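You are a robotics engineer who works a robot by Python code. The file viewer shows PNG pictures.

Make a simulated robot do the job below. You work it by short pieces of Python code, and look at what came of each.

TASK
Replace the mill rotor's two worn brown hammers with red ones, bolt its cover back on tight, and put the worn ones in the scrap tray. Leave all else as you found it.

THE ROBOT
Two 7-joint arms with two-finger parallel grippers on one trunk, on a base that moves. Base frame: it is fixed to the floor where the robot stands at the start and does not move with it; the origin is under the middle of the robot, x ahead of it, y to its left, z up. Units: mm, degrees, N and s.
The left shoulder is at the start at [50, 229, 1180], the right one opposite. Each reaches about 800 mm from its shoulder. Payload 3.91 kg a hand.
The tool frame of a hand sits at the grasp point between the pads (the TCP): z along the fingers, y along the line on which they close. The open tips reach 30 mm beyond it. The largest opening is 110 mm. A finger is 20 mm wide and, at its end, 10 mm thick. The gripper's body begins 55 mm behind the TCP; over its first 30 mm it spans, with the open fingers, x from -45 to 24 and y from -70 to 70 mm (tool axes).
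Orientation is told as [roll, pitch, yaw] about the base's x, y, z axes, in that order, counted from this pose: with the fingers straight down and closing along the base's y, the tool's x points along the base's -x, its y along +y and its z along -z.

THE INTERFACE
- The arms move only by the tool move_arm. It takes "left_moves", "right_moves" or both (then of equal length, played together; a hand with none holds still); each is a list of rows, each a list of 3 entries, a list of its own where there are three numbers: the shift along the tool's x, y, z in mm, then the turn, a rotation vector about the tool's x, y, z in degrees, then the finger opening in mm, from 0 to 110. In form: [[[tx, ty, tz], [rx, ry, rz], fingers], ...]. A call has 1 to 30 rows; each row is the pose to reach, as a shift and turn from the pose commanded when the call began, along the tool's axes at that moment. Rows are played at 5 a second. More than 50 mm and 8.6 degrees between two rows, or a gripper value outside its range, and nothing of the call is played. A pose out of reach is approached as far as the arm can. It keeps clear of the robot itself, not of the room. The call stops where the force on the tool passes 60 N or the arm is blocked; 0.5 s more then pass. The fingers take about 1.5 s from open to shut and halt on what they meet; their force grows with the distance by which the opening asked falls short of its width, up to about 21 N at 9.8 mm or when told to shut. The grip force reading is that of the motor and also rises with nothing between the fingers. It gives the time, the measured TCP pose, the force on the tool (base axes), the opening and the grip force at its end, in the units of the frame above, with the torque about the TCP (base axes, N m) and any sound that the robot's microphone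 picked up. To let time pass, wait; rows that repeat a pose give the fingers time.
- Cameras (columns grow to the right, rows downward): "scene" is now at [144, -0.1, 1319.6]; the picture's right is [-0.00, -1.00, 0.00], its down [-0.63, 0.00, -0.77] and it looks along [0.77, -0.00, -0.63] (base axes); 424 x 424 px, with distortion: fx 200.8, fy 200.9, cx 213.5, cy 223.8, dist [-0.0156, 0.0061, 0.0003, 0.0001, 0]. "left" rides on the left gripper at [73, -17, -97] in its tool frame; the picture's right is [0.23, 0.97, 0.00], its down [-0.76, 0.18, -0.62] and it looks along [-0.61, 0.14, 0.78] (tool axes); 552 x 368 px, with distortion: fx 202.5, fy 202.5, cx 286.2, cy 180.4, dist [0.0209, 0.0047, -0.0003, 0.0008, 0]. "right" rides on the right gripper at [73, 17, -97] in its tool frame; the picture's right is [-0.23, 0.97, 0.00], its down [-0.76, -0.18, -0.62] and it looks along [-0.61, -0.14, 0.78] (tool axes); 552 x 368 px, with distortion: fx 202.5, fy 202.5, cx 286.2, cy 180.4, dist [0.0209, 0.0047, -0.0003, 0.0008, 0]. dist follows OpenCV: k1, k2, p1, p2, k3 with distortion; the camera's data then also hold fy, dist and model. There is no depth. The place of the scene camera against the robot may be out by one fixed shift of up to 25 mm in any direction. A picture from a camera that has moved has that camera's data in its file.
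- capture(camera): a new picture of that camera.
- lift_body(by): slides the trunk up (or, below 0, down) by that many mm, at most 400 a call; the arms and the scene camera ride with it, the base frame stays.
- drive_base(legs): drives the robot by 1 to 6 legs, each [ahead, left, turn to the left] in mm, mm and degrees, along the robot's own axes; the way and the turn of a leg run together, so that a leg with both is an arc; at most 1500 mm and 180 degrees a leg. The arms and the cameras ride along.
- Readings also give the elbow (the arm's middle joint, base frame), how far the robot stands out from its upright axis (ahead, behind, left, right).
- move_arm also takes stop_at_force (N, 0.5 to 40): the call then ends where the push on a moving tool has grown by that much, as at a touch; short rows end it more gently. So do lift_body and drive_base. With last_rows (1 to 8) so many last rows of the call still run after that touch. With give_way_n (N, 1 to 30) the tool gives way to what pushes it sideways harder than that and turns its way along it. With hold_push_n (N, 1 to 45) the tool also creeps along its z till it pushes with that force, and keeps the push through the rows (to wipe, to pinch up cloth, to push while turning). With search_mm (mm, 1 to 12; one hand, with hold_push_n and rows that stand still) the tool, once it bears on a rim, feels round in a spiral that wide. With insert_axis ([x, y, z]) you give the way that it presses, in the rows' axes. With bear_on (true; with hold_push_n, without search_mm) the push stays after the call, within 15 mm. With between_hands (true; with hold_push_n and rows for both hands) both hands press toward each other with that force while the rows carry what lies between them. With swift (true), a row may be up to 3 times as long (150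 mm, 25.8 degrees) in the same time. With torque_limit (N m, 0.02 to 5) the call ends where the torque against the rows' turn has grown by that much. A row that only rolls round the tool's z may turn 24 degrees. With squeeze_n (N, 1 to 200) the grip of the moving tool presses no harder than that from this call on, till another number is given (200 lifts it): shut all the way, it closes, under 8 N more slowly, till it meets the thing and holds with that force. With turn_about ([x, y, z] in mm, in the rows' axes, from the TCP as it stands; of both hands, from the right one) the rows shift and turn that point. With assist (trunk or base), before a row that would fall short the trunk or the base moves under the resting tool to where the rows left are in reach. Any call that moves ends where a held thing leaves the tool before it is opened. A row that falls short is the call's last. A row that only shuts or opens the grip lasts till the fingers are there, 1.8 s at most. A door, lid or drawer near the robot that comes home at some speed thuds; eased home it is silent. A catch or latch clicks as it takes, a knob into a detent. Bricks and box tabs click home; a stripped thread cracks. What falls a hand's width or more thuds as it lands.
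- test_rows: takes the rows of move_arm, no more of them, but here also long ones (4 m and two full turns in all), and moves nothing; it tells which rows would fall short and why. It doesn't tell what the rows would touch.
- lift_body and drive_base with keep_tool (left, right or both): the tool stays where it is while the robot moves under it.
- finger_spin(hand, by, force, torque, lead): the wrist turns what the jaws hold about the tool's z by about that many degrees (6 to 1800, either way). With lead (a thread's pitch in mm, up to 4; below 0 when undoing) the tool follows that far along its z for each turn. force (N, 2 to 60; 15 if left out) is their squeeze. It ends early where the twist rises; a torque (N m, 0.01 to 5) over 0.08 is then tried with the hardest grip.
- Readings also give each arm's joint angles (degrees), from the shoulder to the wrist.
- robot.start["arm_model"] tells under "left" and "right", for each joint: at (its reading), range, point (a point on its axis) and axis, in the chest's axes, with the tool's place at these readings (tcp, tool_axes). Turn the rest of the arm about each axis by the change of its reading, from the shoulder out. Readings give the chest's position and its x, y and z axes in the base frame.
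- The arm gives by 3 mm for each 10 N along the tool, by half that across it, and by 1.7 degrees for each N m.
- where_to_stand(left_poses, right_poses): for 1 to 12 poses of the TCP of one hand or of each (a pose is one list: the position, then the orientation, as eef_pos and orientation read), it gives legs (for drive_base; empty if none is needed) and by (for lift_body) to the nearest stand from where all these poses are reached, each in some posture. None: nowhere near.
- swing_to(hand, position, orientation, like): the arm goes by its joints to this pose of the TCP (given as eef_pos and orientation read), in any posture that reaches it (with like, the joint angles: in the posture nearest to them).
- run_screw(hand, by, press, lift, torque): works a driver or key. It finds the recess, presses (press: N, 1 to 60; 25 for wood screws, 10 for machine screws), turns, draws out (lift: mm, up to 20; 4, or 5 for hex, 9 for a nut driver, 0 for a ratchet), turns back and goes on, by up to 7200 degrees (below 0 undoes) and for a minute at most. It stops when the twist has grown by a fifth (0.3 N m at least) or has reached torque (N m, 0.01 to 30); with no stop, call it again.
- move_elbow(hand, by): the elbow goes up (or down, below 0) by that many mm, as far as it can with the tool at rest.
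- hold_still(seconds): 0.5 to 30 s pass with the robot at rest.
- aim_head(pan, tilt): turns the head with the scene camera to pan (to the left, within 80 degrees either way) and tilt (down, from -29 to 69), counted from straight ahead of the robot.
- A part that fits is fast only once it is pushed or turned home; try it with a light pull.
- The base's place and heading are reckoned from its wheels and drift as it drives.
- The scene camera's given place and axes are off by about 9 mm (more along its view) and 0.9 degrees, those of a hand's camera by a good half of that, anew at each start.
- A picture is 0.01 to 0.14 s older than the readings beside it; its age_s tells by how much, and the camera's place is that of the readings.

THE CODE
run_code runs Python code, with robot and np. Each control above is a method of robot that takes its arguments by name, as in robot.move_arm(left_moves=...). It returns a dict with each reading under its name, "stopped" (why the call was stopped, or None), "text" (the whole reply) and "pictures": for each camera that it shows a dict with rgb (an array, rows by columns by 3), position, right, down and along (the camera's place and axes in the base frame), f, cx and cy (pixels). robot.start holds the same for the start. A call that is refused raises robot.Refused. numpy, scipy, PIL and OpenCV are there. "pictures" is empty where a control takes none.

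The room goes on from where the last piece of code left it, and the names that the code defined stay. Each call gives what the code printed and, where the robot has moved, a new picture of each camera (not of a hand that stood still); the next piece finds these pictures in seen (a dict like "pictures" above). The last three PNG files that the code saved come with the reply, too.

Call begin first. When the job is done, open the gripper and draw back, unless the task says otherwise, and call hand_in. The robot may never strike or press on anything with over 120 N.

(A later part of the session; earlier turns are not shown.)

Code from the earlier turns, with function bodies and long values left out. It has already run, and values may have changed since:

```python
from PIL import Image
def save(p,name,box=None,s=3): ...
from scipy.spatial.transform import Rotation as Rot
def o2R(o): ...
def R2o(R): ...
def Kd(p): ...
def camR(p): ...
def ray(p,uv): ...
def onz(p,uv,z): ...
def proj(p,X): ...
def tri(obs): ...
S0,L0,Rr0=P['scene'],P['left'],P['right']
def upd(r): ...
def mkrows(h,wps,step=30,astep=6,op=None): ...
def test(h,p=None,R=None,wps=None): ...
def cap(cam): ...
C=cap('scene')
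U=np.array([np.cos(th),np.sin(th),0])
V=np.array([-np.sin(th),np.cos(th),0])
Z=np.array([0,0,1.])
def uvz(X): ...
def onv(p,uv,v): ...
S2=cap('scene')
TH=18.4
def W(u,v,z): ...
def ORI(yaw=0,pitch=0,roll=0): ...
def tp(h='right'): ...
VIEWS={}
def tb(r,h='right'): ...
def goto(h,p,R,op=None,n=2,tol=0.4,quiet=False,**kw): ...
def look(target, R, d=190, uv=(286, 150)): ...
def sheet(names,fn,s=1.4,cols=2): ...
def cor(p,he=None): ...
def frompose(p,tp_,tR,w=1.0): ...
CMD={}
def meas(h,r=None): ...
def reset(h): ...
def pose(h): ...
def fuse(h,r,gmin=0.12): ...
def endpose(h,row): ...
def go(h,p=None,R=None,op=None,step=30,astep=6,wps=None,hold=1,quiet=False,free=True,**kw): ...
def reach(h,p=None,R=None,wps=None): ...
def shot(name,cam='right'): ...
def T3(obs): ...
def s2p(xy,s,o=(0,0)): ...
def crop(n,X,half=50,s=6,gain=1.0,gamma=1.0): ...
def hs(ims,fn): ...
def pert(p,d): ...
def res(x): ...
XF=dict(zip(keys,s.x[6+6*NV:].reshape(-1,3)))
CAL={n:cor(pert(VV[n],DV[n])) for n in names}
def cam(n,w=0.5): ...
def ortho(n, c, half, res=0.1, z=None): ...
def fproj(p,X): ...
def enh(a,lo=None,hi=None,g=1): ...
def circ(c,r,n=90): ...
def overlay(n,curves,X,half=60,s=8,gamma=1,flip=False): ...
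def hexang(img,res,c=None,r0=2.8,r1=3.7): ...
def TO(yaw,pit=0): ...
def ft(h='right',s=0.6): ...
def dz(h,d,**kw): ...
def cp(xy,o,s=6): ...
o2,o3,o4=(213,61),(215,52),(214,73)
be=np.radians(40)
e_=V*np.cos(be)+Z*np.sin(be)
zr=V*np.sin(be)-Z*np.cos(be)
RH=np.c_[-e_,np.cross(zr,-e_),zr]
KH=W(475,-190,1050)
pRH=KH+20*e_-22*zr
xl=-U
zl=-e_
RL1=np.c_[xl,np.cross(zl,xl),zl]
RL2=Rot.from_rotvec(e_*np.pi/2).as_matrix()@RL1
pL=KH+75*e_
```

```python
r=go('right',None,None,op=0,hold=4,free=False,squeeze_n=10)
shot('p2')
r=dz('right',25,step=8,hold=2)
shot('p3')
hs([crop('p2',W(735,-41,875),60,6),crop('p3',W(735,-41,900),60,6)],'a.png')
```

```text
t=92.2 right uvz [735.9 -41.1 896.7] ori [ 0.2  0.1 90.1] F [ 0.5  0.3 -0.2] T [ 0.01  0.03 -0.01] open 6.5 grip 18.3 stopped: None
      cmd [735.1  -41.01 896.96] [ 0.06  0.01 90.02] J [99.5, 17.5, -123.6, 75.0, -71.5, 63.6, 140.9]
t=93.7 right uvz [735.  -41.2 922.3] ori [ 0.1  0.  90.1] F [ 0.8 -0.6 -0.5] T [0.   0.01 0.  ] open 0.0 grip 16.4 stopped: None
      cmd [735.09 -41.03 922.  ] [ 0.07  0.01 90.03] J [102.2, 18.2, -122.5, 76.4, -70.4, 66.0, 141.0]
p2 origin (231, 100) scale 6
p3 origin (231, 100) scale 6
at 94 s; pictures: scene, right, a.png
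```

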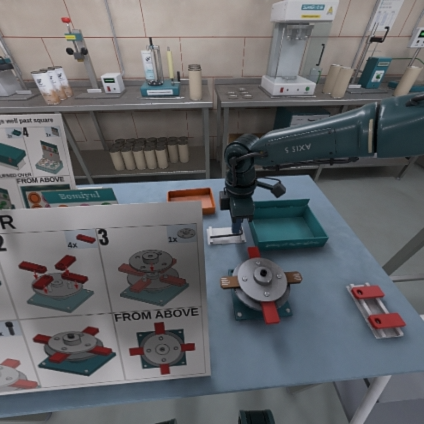

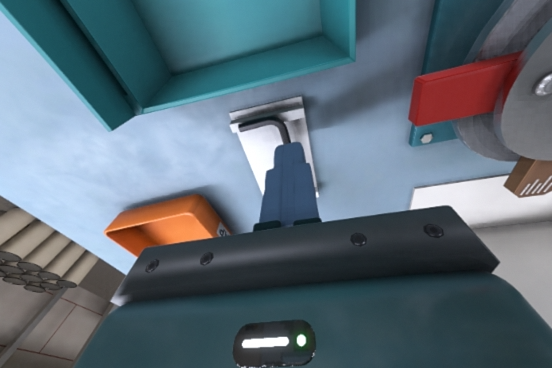

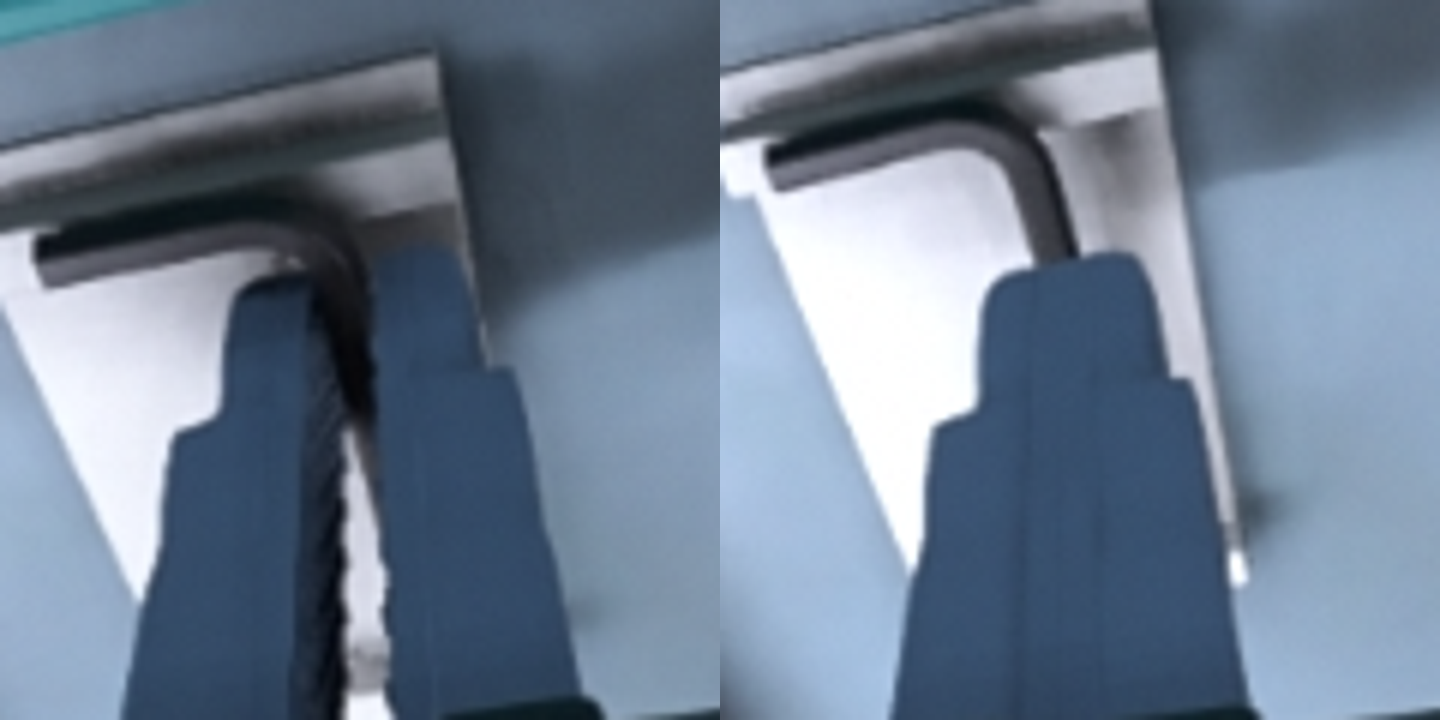

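```python
print(r['text'])
def tcurve(n,pts):
    p=VIEWS[n]; return [p['tp']+p['tR']@np.array(q,float) for q in pts]
def fing(n,op):
    out=[]
    for s_ in (1,-1):
        y=s_*op/2
        out.append(tcurve(n,[(10,y,-10),(10,y,30),(-10,y,30),(-10,y,-10)])); out.append(tcurve(n,[(10,y,30),(10,y+s_*10,30),(10,y+s_*10,10)]))
    return out
keyc=[W(735,28.5,874.7),W(735,-54,874.7),W(737.6,-60.4,874.7),W(744,-63,874.7),W(767,-63,874.7)]
def camT(n): 
    p=VIEWS[n]; return cor(frompose(p,p['tp'],p['tR'],1))
for n in ('p1','p2','p3'): CAL[n]=camT(n)
hs([overlay('p1',fing('p1',24)+[keyc],W(735,-41,875),45,6),overlay('p2',fing('p2',6.5)+[keyc],W(735,-41,875),45,6),overlay('p3',fing('p3',0)+[keyc],W(735,-41,885),45,6)],'a.png')
```

```text
t: 93.7
left_eef_pos: [288.9, 479.1, 1198.8]
left_orientation: [0.0, 0.0, 19.0]
left_force: [-0.6, -0.8, 0.8]
left_mean force: [0.05, -0.22, -0.21]
left_wrist_torque: [0.0, -0.03, -0.03]
left_opening: 110.0
left_grip_force: 0.1
left_joint angles: [147.0, 78.1, -97.6, 131.7, 133.8, -115.9, 63.4]
left_elbow: [89.8, 653.1, 1249.7]
right_eef_pos: [710.4, 192.9, 922.3]
right_orientation: [0.1, 0.0, 108.5]
right_force: [0.9, -0.3, -0.5]
right_mean force: [-0.04, -0.26, 0.09]
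right_wrist_torque: [0.0, 0.01, 0.0]
right_opening: 0.0
right_grip_force: 16.4
right_joint angles: [102.2, 18.2, -122.5, 76.4, -70.4, 66.0, 141.0]
right_elbow: [598.0, -55.7, 1228.4]
right joints allow a turn about the tool's z of: [30.0, -310.0]
trunk travel left (down, up): [-396.0, 107.0]
robot x, y, heading: [168.9, 119.6, 18.9]
stands out: [592.0, 295.0, 591.0, 384.0]
chest position: [169.5, 122.3, 1174.4]
chest axes: [[0.9456, 0.3254, 0.0], [-0.3254, 0.9456, 0.0], [0.0, 0.0, 1.0]]
head pan, tilt: [-5.0, 44.9]
p1 origin (245, 115) scale 6
p2 origin (245, 115) scale 6
p3 origin (245, 104) scale 6
at 94 s; pictures: a.png
```

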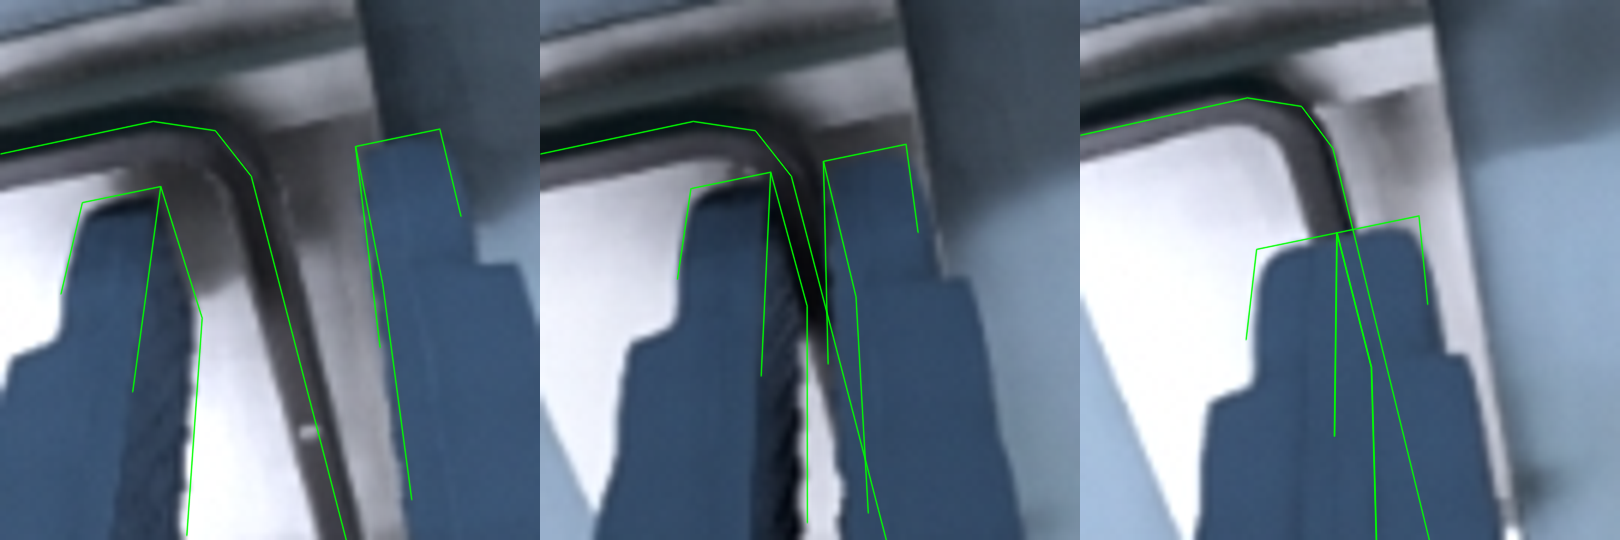

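```python
def mf(r,h='right'): 
    return uvz(np.array(r.get(h+'_mean force',r[h+'_force'])))
r=go('right',None,None,op=24,hold=3,quiet=True,squeeze_n=200)
r=go('right',W(735.3,-41,896),None,step=7,stop_at_force=4,hold=2)
shot('p4')
r=go('right',None,None,op=0,hold=4,free=False,squeeze_n=200)
print(mf(r))
for i in range(4):
    r=dz('right',1,hold=3,quiet=True,free=False); print(uvz(CMD['right'][0]),mf(r),r['right_wrist_torque'],r['right_opening'],r['right_grip_force'],r['stopped'])
shot('p5')
hs([crop('p4',W(735,-41,875),60,6),crop('p5',W(735,-41,879),60,6)],'a.png')
```

```text
t=96.8 right uvz [735.7 -41.2 896.2] ori [ 0.1  0.1 90.1] F [ 0.   0.  -0.2] T [-0.01  0.01  0.05] open 24.1 grip 0.1 stopped: None
      cmd [735.35 -41.03 896.02] [ 0.08  0.02 90.05] J [99.3, 17.4, -123.4, 75.0, -71.8, 63.6, 141.0]
t=98.3 right uvz [735.7 -41.2 896.1] ori [ 0.1  0.1 90.1] F [0.4 0.6 0.4] T [-0.02  0.04 -0.02] open 6.2 grip 20.8 stopped: None
      cmd [735.35 -41.03 896.02] [ 0.08  0.02 90.05] J [99.3, 17.5, -123.4, 75.0, -71.8, 63.6, 141.0]
[-0.11 -0.11 -0.07]
[735.35 -41.03 897.02] [ 0.19 -0.14 -0.18] [0.0, 0.03, -0.03] 6.2 21.3 None
[735.35 -41.03 898.02] [-0.11  0.13 -0.27] [0.02, -0.01, -0.01] 6.2 21.8 None
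[735.35 -41.03 899.02] [ 0.42  0.23 -0.52] [-0.03, 0.04, 0.01] 6.2 20.8 None
[735.35 -41.03 900.02] [ 0.    0.04 -0.27] [0.0, 0.02, -0.02] 6.2 22.0 None
p4 origin (230, 101) scale 6
p5 origin (231, 100) scale 6
at 102 s; pictures: scene, right, a.png
```

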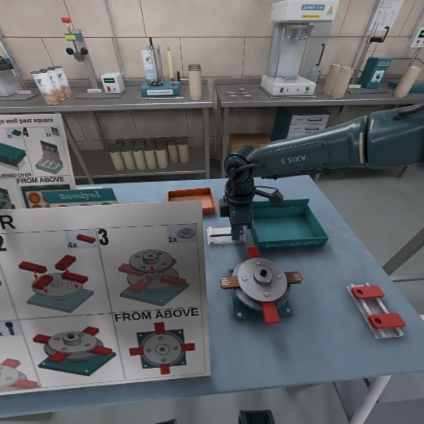

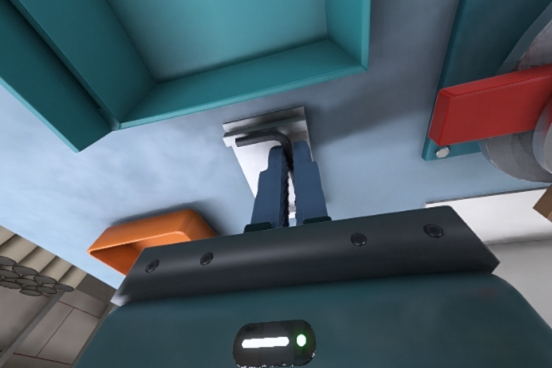

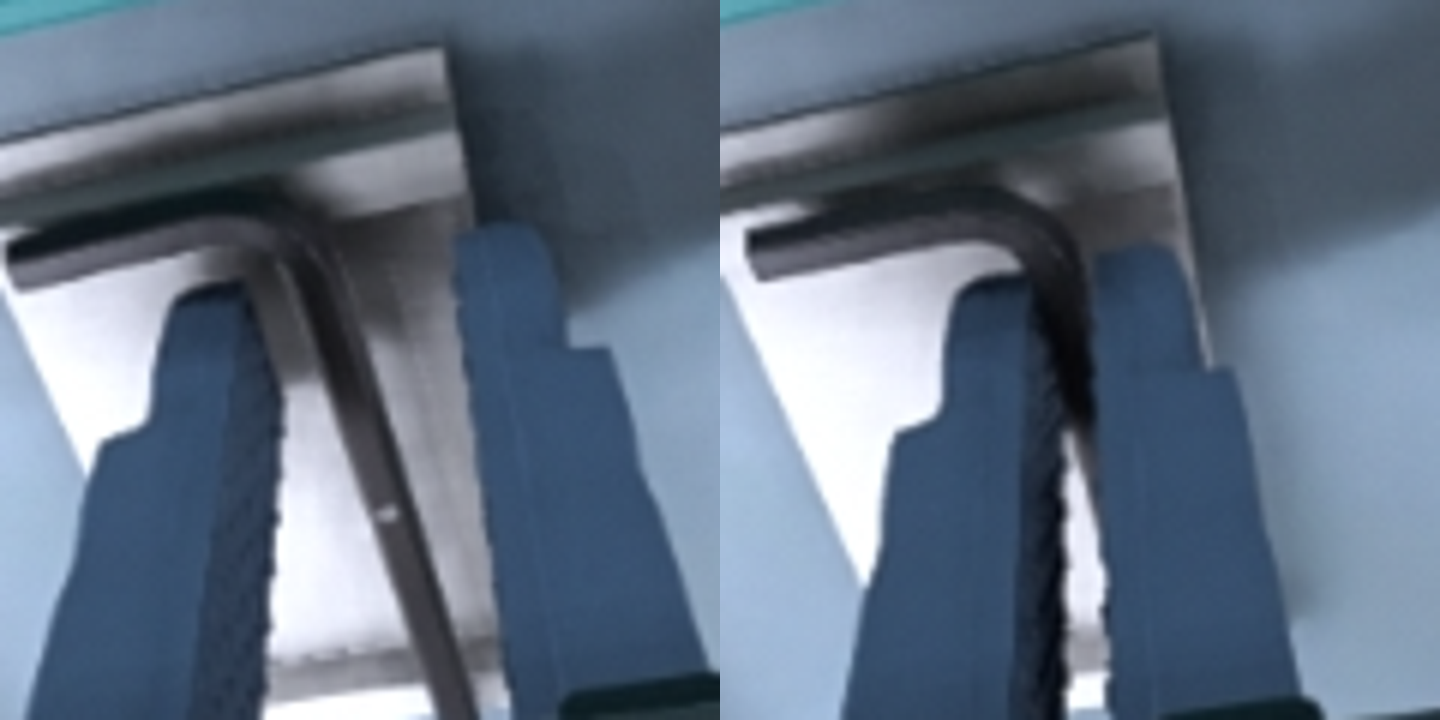

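```python
r=upd(robot.hold_still(seconds=6)); print(mf(r),r['right_opening'],r['right_grip_force']); shot('p6')
r=dz('right',8,step=4,hold=3,free=False); shot('p7')
r=upd(robot.hold_still(seconds=6)); print(mf(r),r['right_opening'],r['right_grip_force']); shot('p8')
def box(n,b,s=6,gamma=1):
    im=Image.fromarray(np.asarray(VIEWS[n]['rgb'])).crop(b).resize(((b[2]-b[0])*s,(b[3]-b[1])*s),Image.BICUBIC)
    return ((np.asarray(im)/255.)**gamma*255).astype(np.uint8)
b=(228,120,318,200)
Image.fromarray(np.vstack([np.hstack([box('p5',b,7,.7),box('p6',b,7,.7)]),np.hstack([box('p7',b,7,.7),box('p8',b,7,.7)])])).save('a.png')
```

```text
[ 0.06  0.02 -0.27] 6.2 21.1
t=109.0 right uvz [735.6 -41.5 907.5] ori [ 0.1  0.  90.1] F [0.1 0.4 0.1] T [-0.03 -0.    0.01] open 6.2 grip 21.0 stopped: None
      cmd [735.35 -41.03 908.02] [ 0.08  0.02 90.05] J [100.6, 18.0, -122.9, 75.7, -71.3, 64.7, 140.9]
[-0.05 -0.02 -0.2 ] 6.2 21.0
at 115 s; pictures: scene, right, a.png
```

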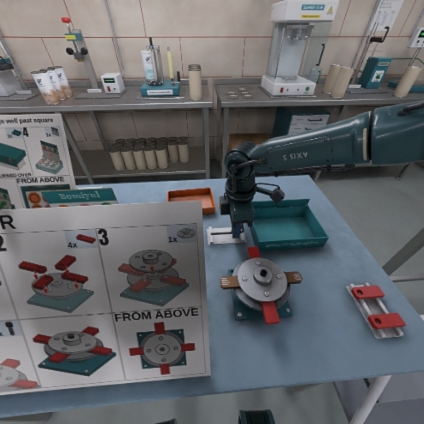

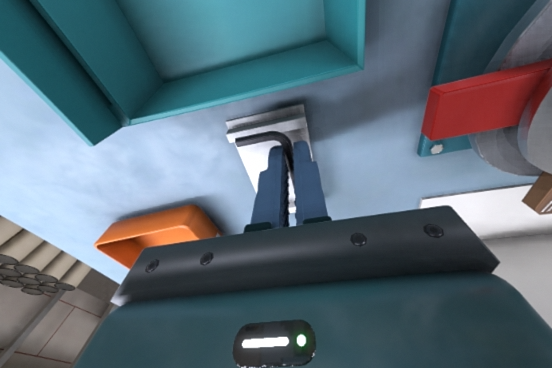

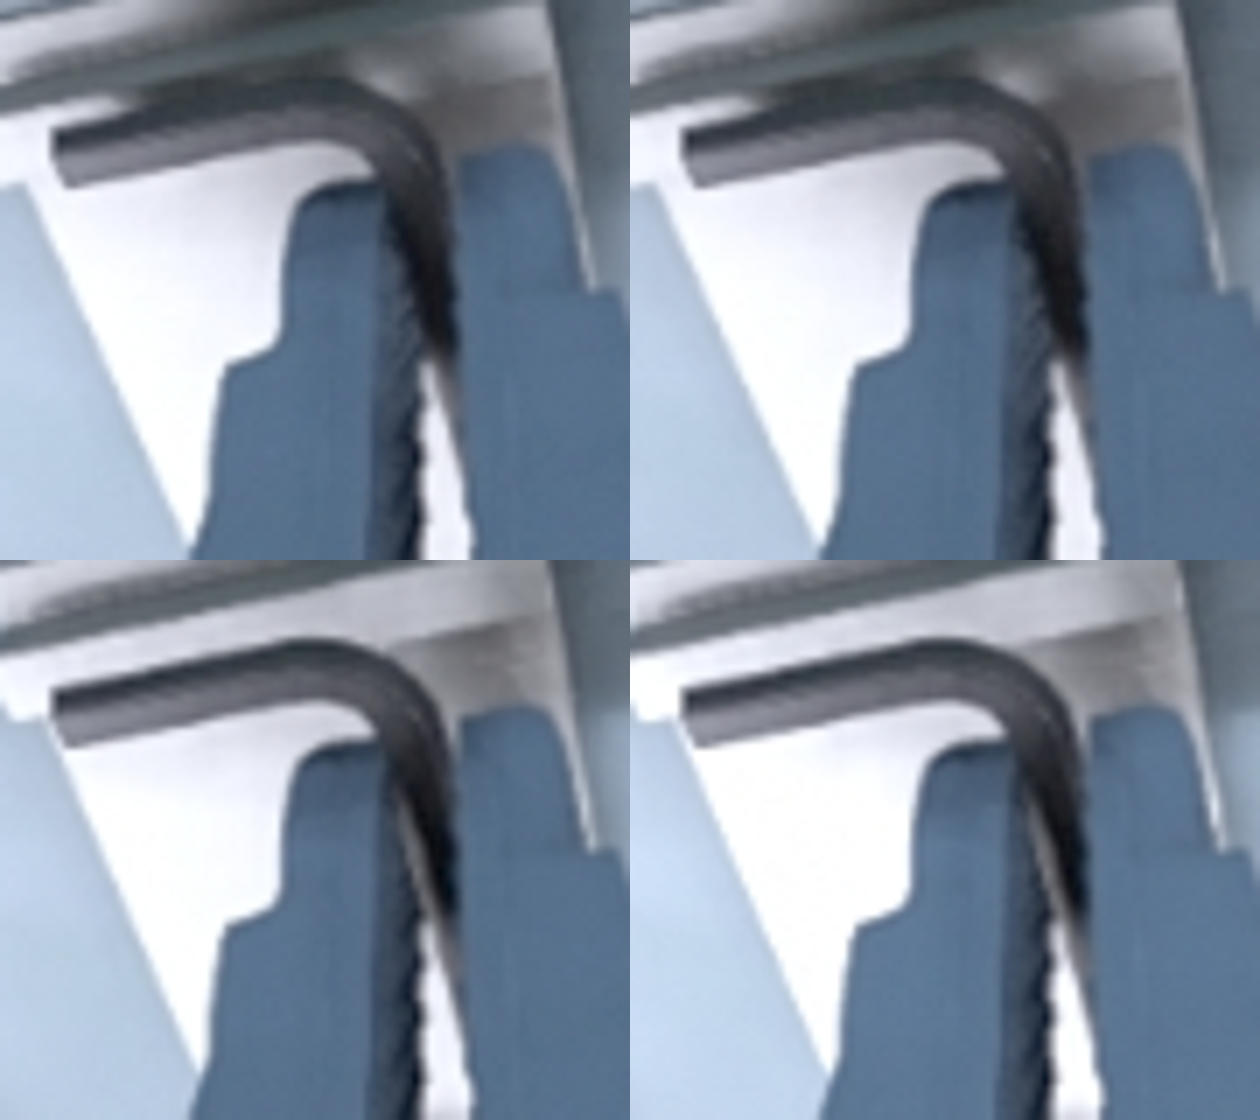

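```python
X,e=tri([(S2,(201.8,204.5)),(S0,(96.2,181.3)),(C,(336,125))]); print('card corner',uvz(X),e)
r=go('right',W(735,-41,1000),None,step=20,quiet=True)
KH=W(470,-205,1075); pRH=KH+22*e_-21*zr; pL=KH+78*e_
r=go('right',wps=[(W(600,-150,1050),TO(90)),(pRH,RH)],step=20,astep=4,hold=2)
print(mf(r),uvz(np.array(r['right_elbow'])))
shot('h0')
wl=[(W(430,330,1260),None),(W(450,120,1270),o2R([-25,0,TH])),(pL+70*e_,RL1),(pL,RL1),(pL,RL2)]
print(reach('left',wps=wl))
hs([box('h0',(200,90,380,240),6,.7)],'a.png')
```

```text
card corner [ 535.83   52.87 1142.44] [3.2, 4.2, 5.2]
t=121.2 right uvz [ 468.5 -200.7 1102.9] ori [ -0.2 -40.2  90.2] F [ 0.6 -0.5  0.3] T [0.02 0.03 0.  ] open 6.2 grip 21.4 stopped: None
      cmd [ 469.82 -201.54 1104.95] [ -0.02 -40.02  90.02] J [137.1, 100.8, -115.3, 133.1, -49.7, 85.1, 131.0]
[-0.31  0.04  0.08] [ 233.32 -474.61 1142.9 ]
left hand would fall short: row 4, 5, 6, 7, 8, 9 (row 4: the arm would meet the robot's body; short by 21.0 mm and 3.0 degrees; another posture of the arm reaches the last pose; with assist the robot looks for a place from which the rows are in reach)
False
at 121 s; pictures: scene, right, a.png
```

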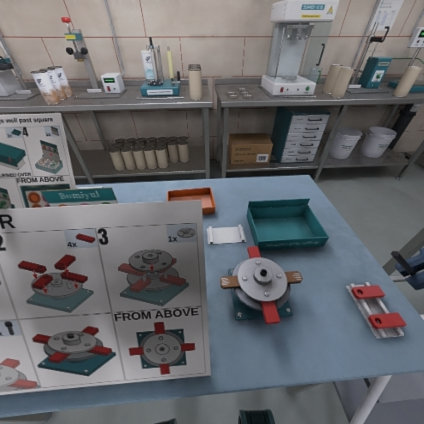

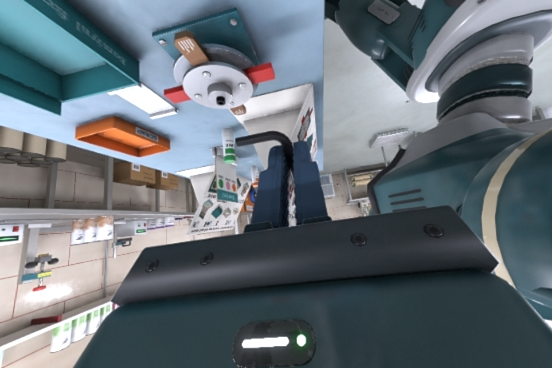

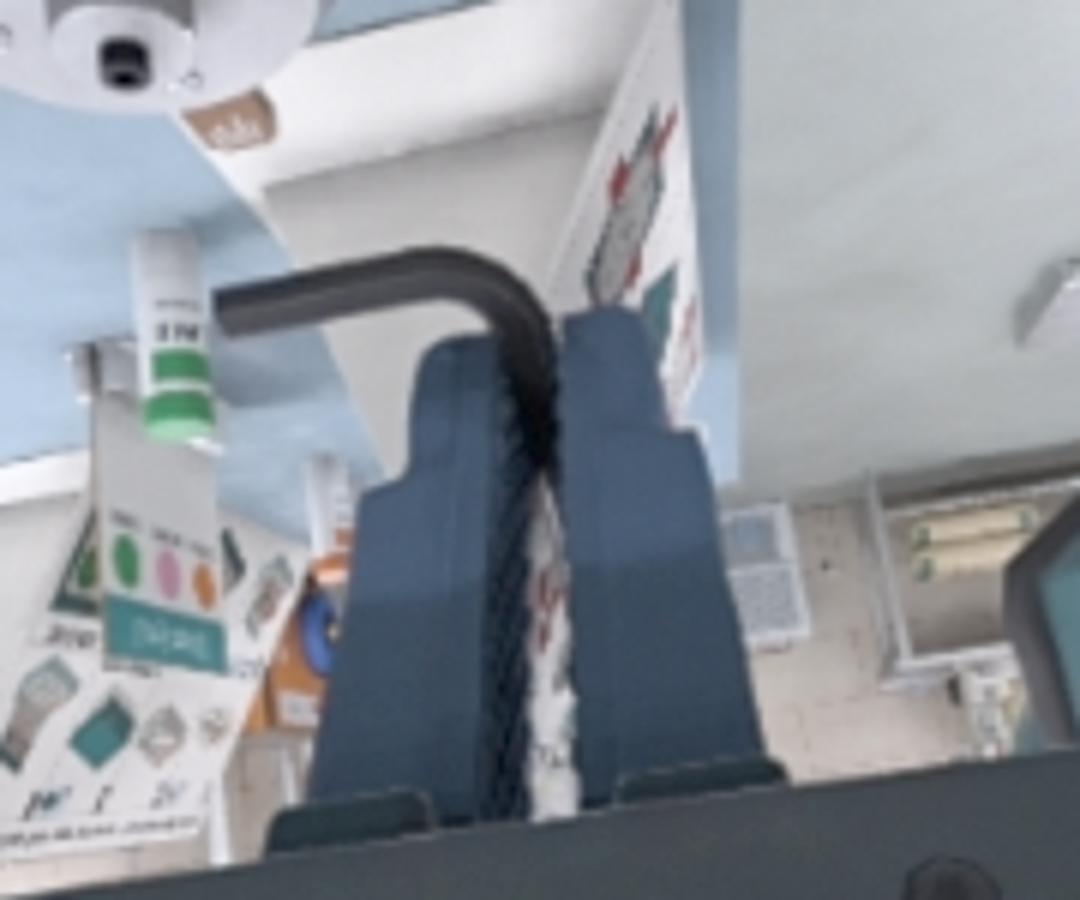

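```python
KH=W(520,-205,1105); pRH=KH+22*e_-21*zr; pL=KH+78*e_
r=go('right',pRH,RH,step=20,hold=2)
for mid in [(520,120,1260),(560,120,1250)]:
    wl=[(W(480,360,1260),None),(W(*mid),o2R([-35,0,TH])),(pL+70*e_,RL1),(pL,RL1),(pL,RL2)]
    print(mid,reach('left',wps=wl))
```

```text
t=122.3 right uvz [ 521.1 -201.4 1135.7] ori [ -0.2 -40.2  90.2] F [-0.4  0.3 -0.4] T [0.01 0.01 0.  ] open 6.2 grip 21.5 stopped: None
      cmd [ 520.13 -201.61 1135.28] [ -0.02 -40.02  90.02] J [135.7, 88.6, -114.5, 122.2, -45.7, 82.3, 128.6]
(520, 120, 1260) True
(560, 120, 1250) True
at 122 s; pictures: scene, right
```

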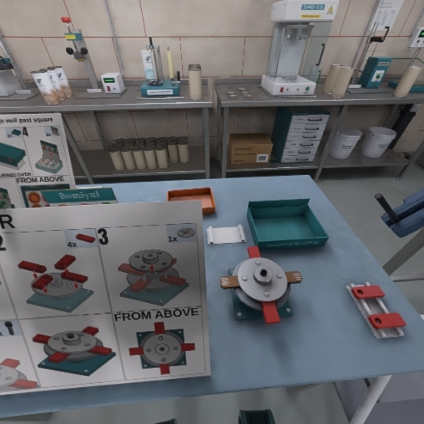

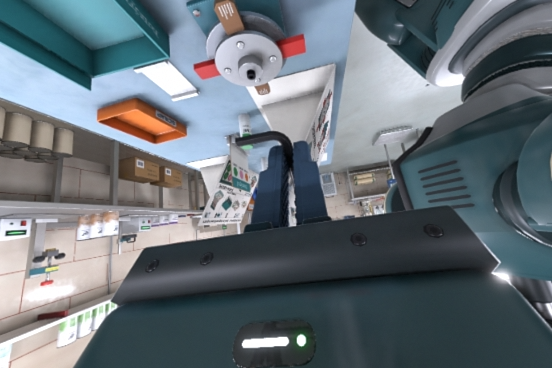

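```python
upd(robot.aim_head(pan=-35,tilt=35))
reset('left')
r=go('left',wps=[(W(480,360,1265),None),(W(520,120,1265),o2R([-35,0,TH]))],op=30)
print(uvz(np.array(r['left_elbow'])))
r=go('left',pL+70*e_,RL1,hold=2)
print(uvz(np.array(r['left_elbow'])))
shot('hl0','left'); shot('hs0','scene'); 
hs([box('hl0',(180,70,400,240),5,.7)],'a.png'); save(VIEWS['hs0'],'b.png',(100,100,340,340),4)
```

```text
t=126.6 left uvz [ 519.1  119.4 1266.1] ori [-35.1   0.2   0. ] F [-0.6  0.5  0.1] T [-0.01 -0.03  0.05] open 29.9 grip 0.1 stopped: None
      cmd [ 519.57  119.72 1265.55] [-35.05   0.1    0.  ] J [140.1, 44.4, -99.6, 112.6, 146.1, -67.7, 67.2]
[ 400.13  500.8  1354.7 ]
t=128.8 left uvz [ 519.6  -90.8 1197.9] ori [-49.8   0.    0. ] F [ 0.1  0.2 -0.2] T [-0.02 -0.03  0.  ] open 29.9 grip 0.0 stopped: None
      cmd [ 519.87  -91.34 1199.39] [-49.93   0.     0.  ] J [131.6, 13.4, -103.2, 108.3, 136.7, -27.7, 79.5]
[ 478.56  347.19 1377.1 ]
at 129 s; pictures: scene, left, a.png, b.png
```

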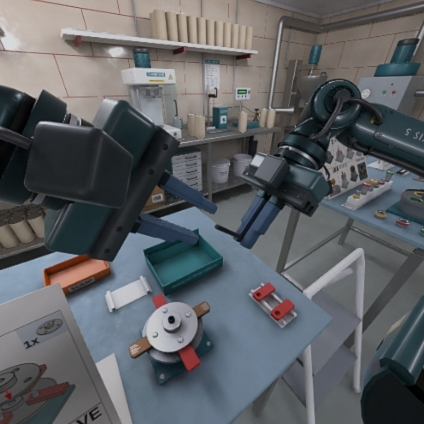

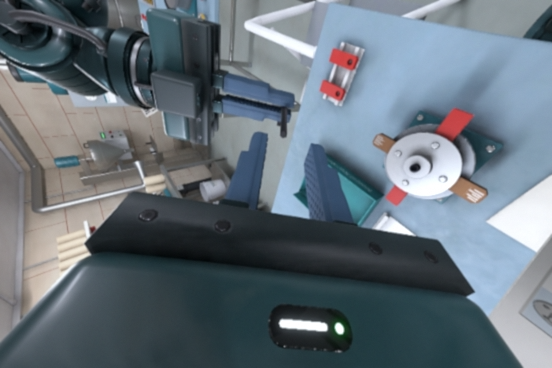

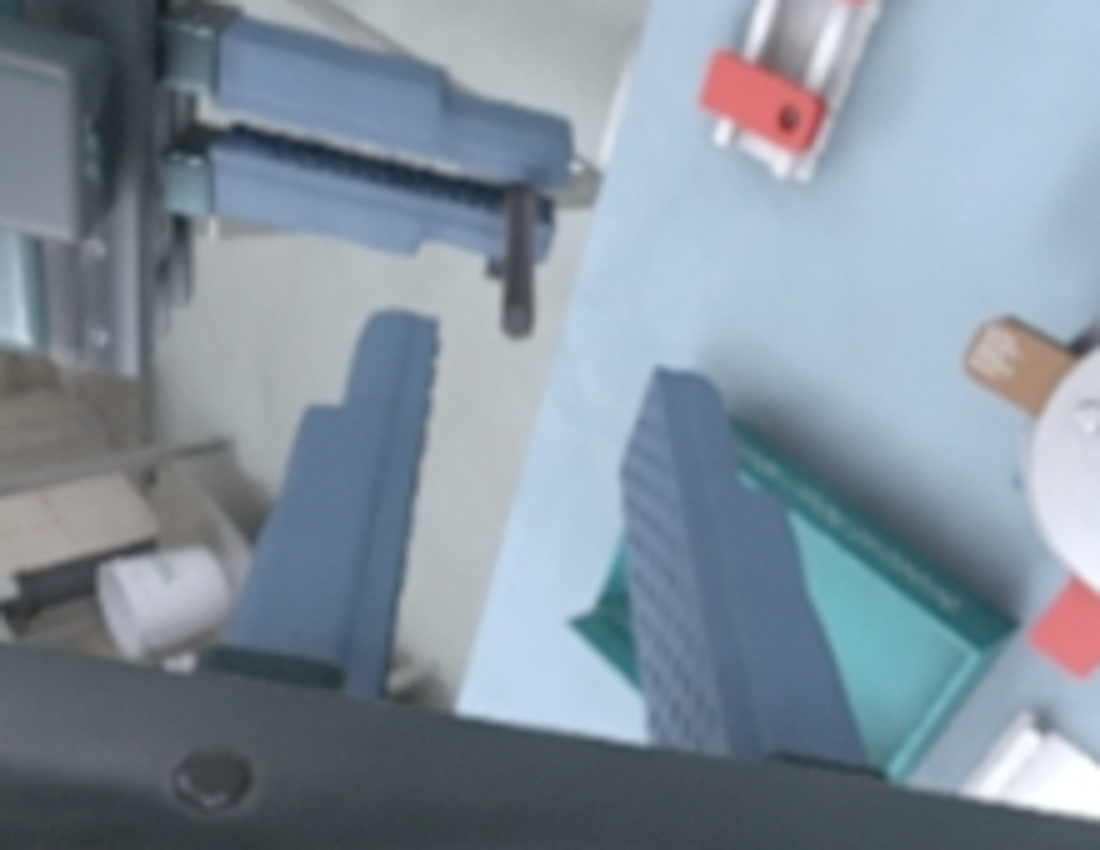

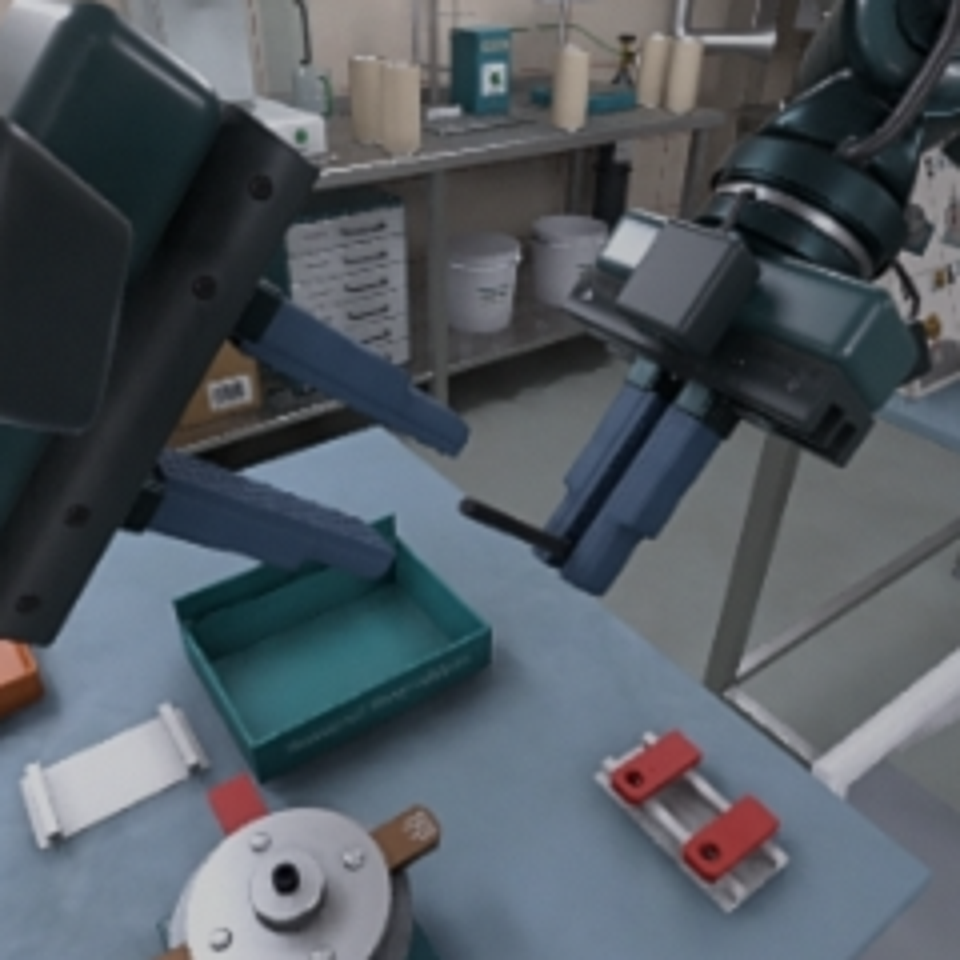

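```python
r=go('left',pL,RL1,step=10,hold=2,stop_at_force=4)
shot('hl1','left'); shot('hs1','scene')
p=VIEWS['hl1']; CAL['hl1']={k:v for k,v in p.items()}
keyH=[KH+91.5*e_,KH+9*e_,KH+9*U,KH+32*U]
hs([overlay('hl1',fing('hl1',30)+[keyH],pL-20*e_,70,7,.7)],'a.png'); save(VIEWS['hs1'],'b.png',(160,160,300,290),6)
```

```text
t=132.2 left uvz [ 520.4 -145.5 1156.7] ori [-49.8   0.    0. ] F [-0.1  0.6 -0.9] T [-0.01 -0.02  0.02] open 29.9 grip 0.0 stopped: None
      cmd [ 520.09 -145.31 1155.53] [-49.95   0.    -0.  ] J [129.3, 1.9, -106.7, 102.6, 133.2, -20.8, 83.1]
hl1 origin (218, 91) scale 7
at 132 s; pictures: scene, left, a.png, b.png
```

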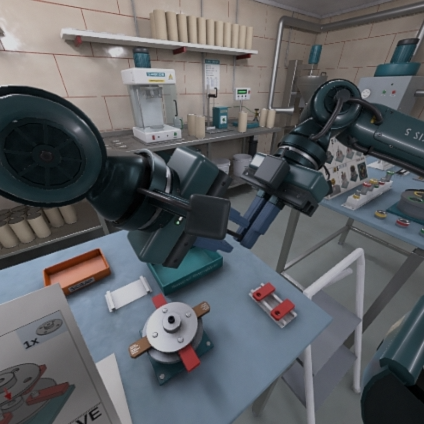

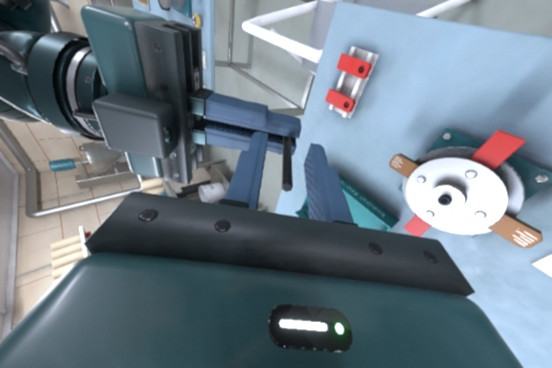

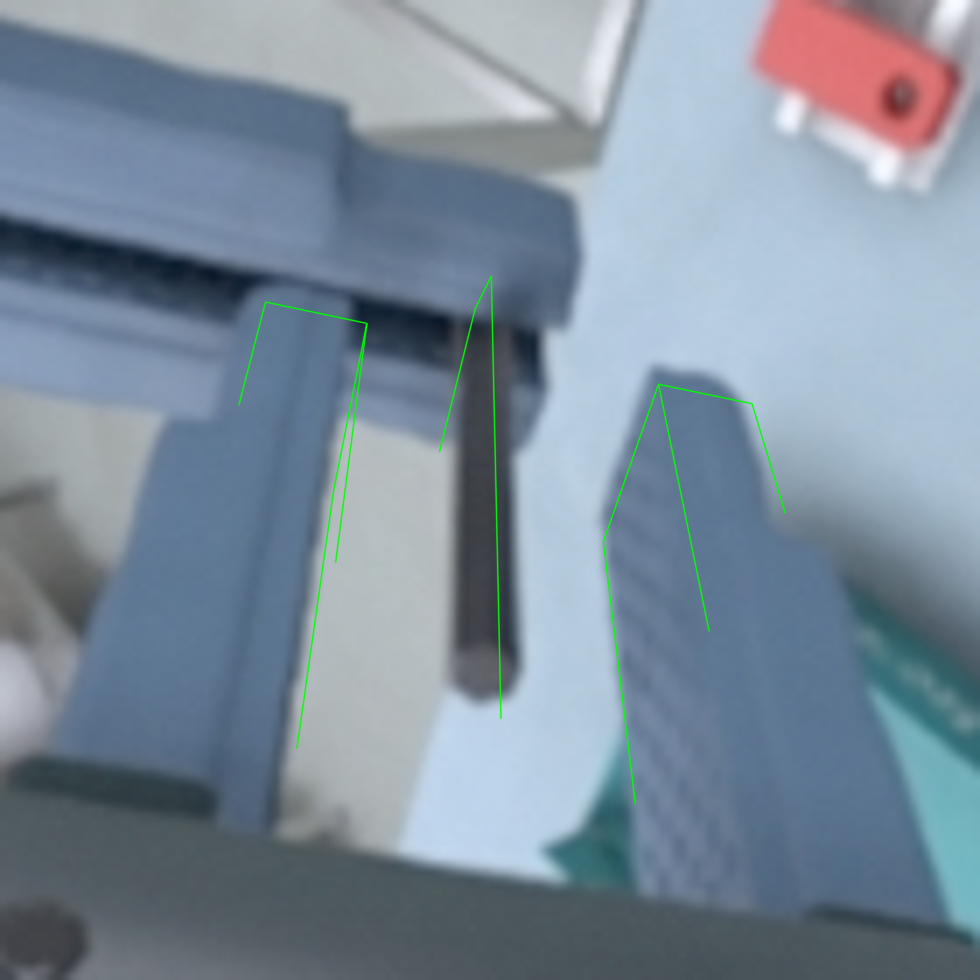

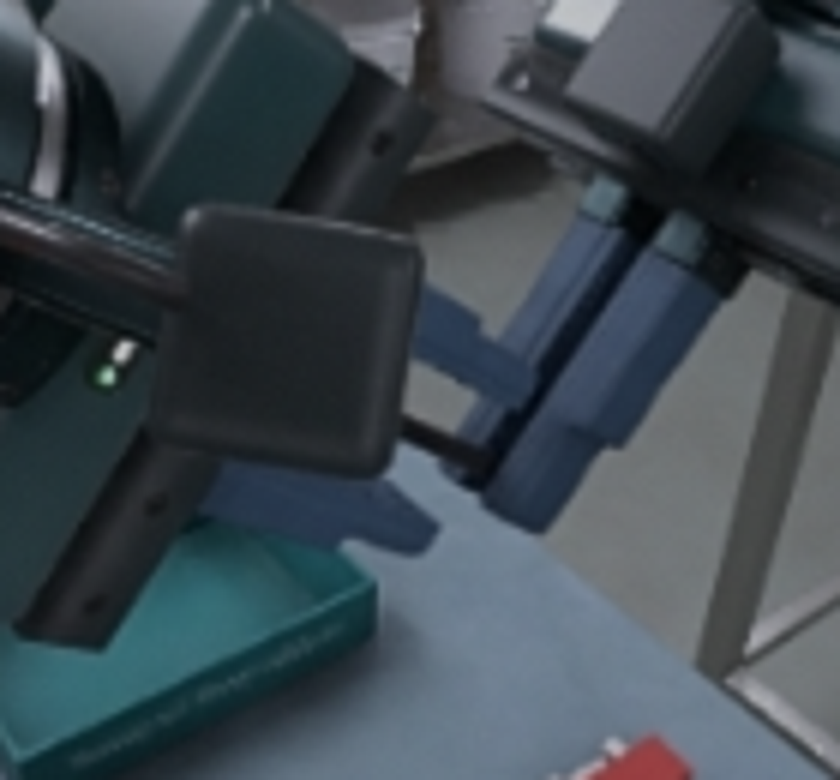

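```python
r=go('left',None,None,op=0,hold=4,free=False)
print(mf(r,'left'),mf(r,'right'),r['right_opening'])
assert 4.5<r['left_opening']<7
r=go('right',None,None,op=26,hold=3,free=False)
print(mf(r,'left'),r['left_opening'])
shot('h1')
r=go('left',None,RL2,astep=5,hold=2)
shot('h2'); shot('hl2','left')
hs([box('h1',(220,80,360,230),5,.7),box('h2',(220,80,360,230),5,.7)],'a.png'); hs([box('hl2',(200,70,380,240),5,.7)],'b.png')
```

```text
t=134.0 left uvz [ 520.2 -145.3 1156.5] ori [-49.9  -0.4   0.1] F [ 0.3 -0.6  0.9] T [ 0.02 -0.03  0.01] open 5.3 grip 20.8 stopped: None
      cmd [ 520.09 -145.31 1155.53] [-49.95   0.    -0.  ] J [129.7, 1.9, -107.0, 102.9, 132.9, -20.1, 83.3]
[0.09 0.31 0.07] [-0.17 -0.55  0.22] 6.2
t=135.4 right uvz [ 521.6 -201.4 1135.1] ori [ -0.1 -39.9  90.1] F [-0.1  0.1  0.5] T [-0.04  0.01  0.03] open 26.6 grip 0.0 stopped: None
      cmd [ 520.13 -201.61 1135.28] [ -0.02 -40.02  90.02] J [135.6, 88.6, -114.5, 122.3, -45.8, 82.2, 128.6]
[ 0.07  0.1  -0.18] 5.3
t=139.7 left uvz [ 518.4 -145.7 1154.2] ori [-0.2 50.  89.7] F [-0.8 -0.7  0.2] T [ 0.01 -0.    0.  ] open 5.3 grip 21.3 stopped: None
      cmd [ 519.76 -145.39 1155.26] [-0.04 50.   89.94] J [134.6, -0.1, -111.6, 102.7, 151.0, -16.7, 158.7]
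at 140 s; pictures: scene, right, left, a.png, b.png
```

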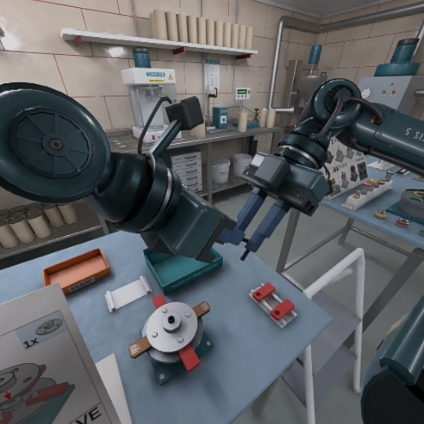

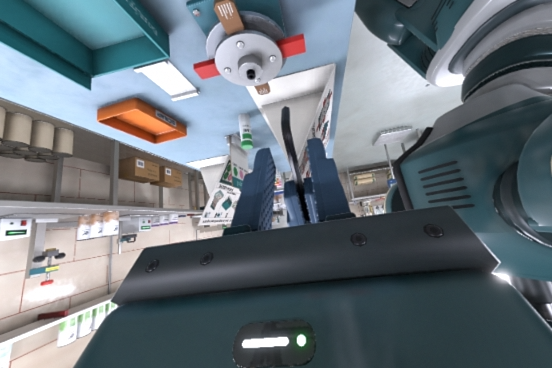

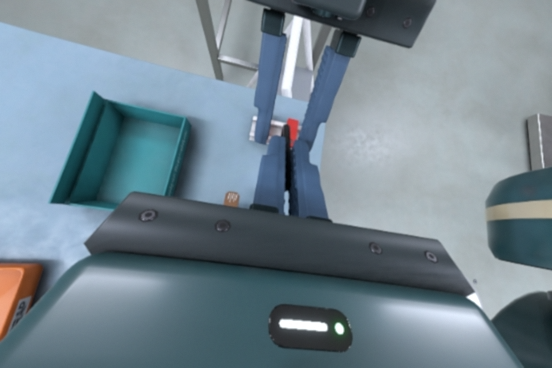

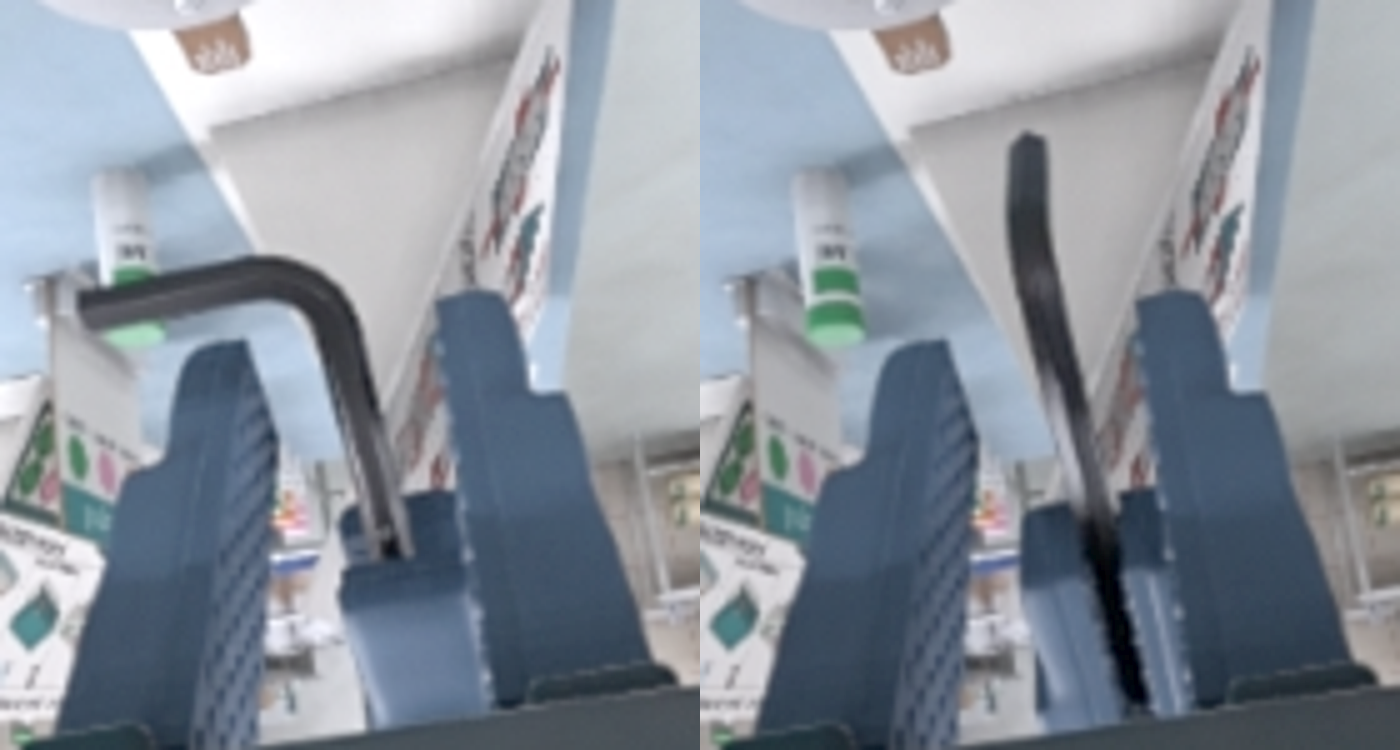

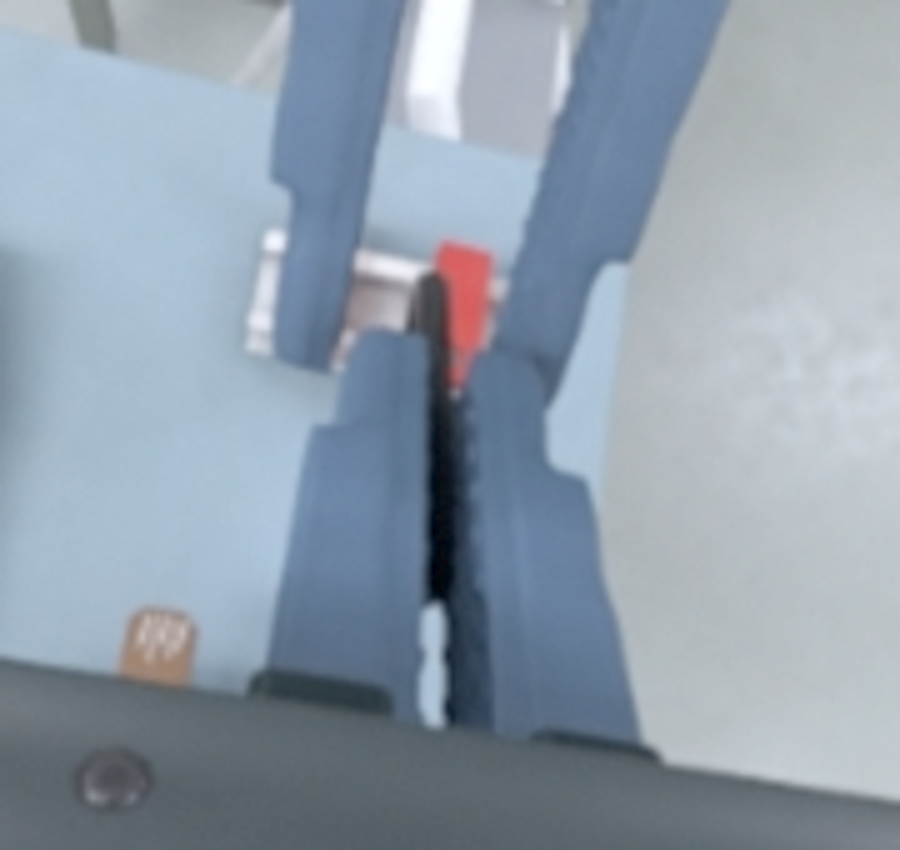

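```python
def tmove(h,d,rv=(0,0,0),**kw):
    p,R=CMD[h]; return go(h,p+R@np.array(d,float),R@Rot.from_rotvec(rv,degrees=True).as_matrix(),**kw)
def keyT(n,x,z,y=0):
    a=np.linspace(0,np.pi/2,6)
    return tcurve(n,[(x-91.5,y,z)]+[(x-9+9*np.sin(t),y,z+9-9*np.cos(t)) for t in a]+[(x,y,z+32)])
r=tmove('right',(17,0,3),step=6,hold=2,stop_at_force=3)
shot('h3'); CAL['h3']=camT('h3'); CAL['h2']=camT('h2')
r=go('right',None,None,op=0,hold=4,free=False)
print(mf(r,'left'),mf(r,'right'),r['left_opening'])
assert 4.5<r['right_opening']<7
r=go('left',None,None,op=30,hold=3,free=False)
r=tmove('left',(0,0,-70),step=15)
shot('h4'); CAL['h4']=camT('h4'); shot('hl4','left')
print(mf(r,'right'),r['right_opening'])
Xc=CMD['right'][0]+CMD['right'][1]@np.array([5,0,30])
hs([overlay('h2',[keyT('h2',22,21)],Xc,40,6,.7),overlay('h3',[keyT('h3',5,18)],Xc,40,6,.7),overlay('h4',[keyT('h4',5,18)],Xc,40,6,.7)],'a.png')
```

```text
t=140.9 right uvz [ 520.  -211.8 1120.8] ori [ -0.1 -39.9  90.1] F [-0.3 -0.9 -0.6] T [0.02 0.02 0.01] open 26.6 grip 0.1 stopped: None
      cmd [ 520.12 -212.59 1121.9 ] [ -0.03 -40.01  90.03] J [134.1, 90.9, -115.1, 122.0, -47.4, 83.0, 126.0]
t=142.6 right uvz [ 519.8 -211.8 1120.7] ori [  0.  -39.9  90.1] F [-0.5  0.8  0.5] T [ 0.03 -0.01  0.02] open 5.5 grip 21.3 stopped: None
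      cmd [ 520.12 -212.59 1121.9 ] [ -0.03 -40.01  90.03] J [134.1, 90.9, -115.1, 122.1, -47.4, 83.0, 126.1]
[ 0.65 -0.15  0.04] [-0.38  0.15  0.07] 5.3
t=143.9 left uvz [ 522.2 -145.1 1154.4] ori [-0.4 49.9 89.6] F [ 0.   0.  -0.2] T [-0.04 -0.01  0.01] open 30.3 grip 0.0 stopped: None
      cmd [ 519.76 -145.39 1155.26] [-0.04 50.   89.94] J [134.5, -0.1, -111.7, 102.6, 151.0, -16.7, 158.6]
t=145.6 left uvz [ 519.1  -90.9 1199.7] ori [-0.5 49.9 89.5] F [-0.3 -0.4  0.5] T [-0.    0.02 -0.02] open 30.3 grip 0.1 stopped: None
      cmd [ 519.66  -91.62 1200.16] [-0.12 49.98 89.87] J [137.7, 11.8, -108.9, 108.3, 151.4, -24.1, 157.8]
[ 1.27 -0.63 -0.4 ] 5.5
h2 origin (243, 85) scale 6
h3 origin (249, 108) scale 6
h4 origin (249, 108) scale 6
at 146 s; pictures: scene, right, left, a.png
```

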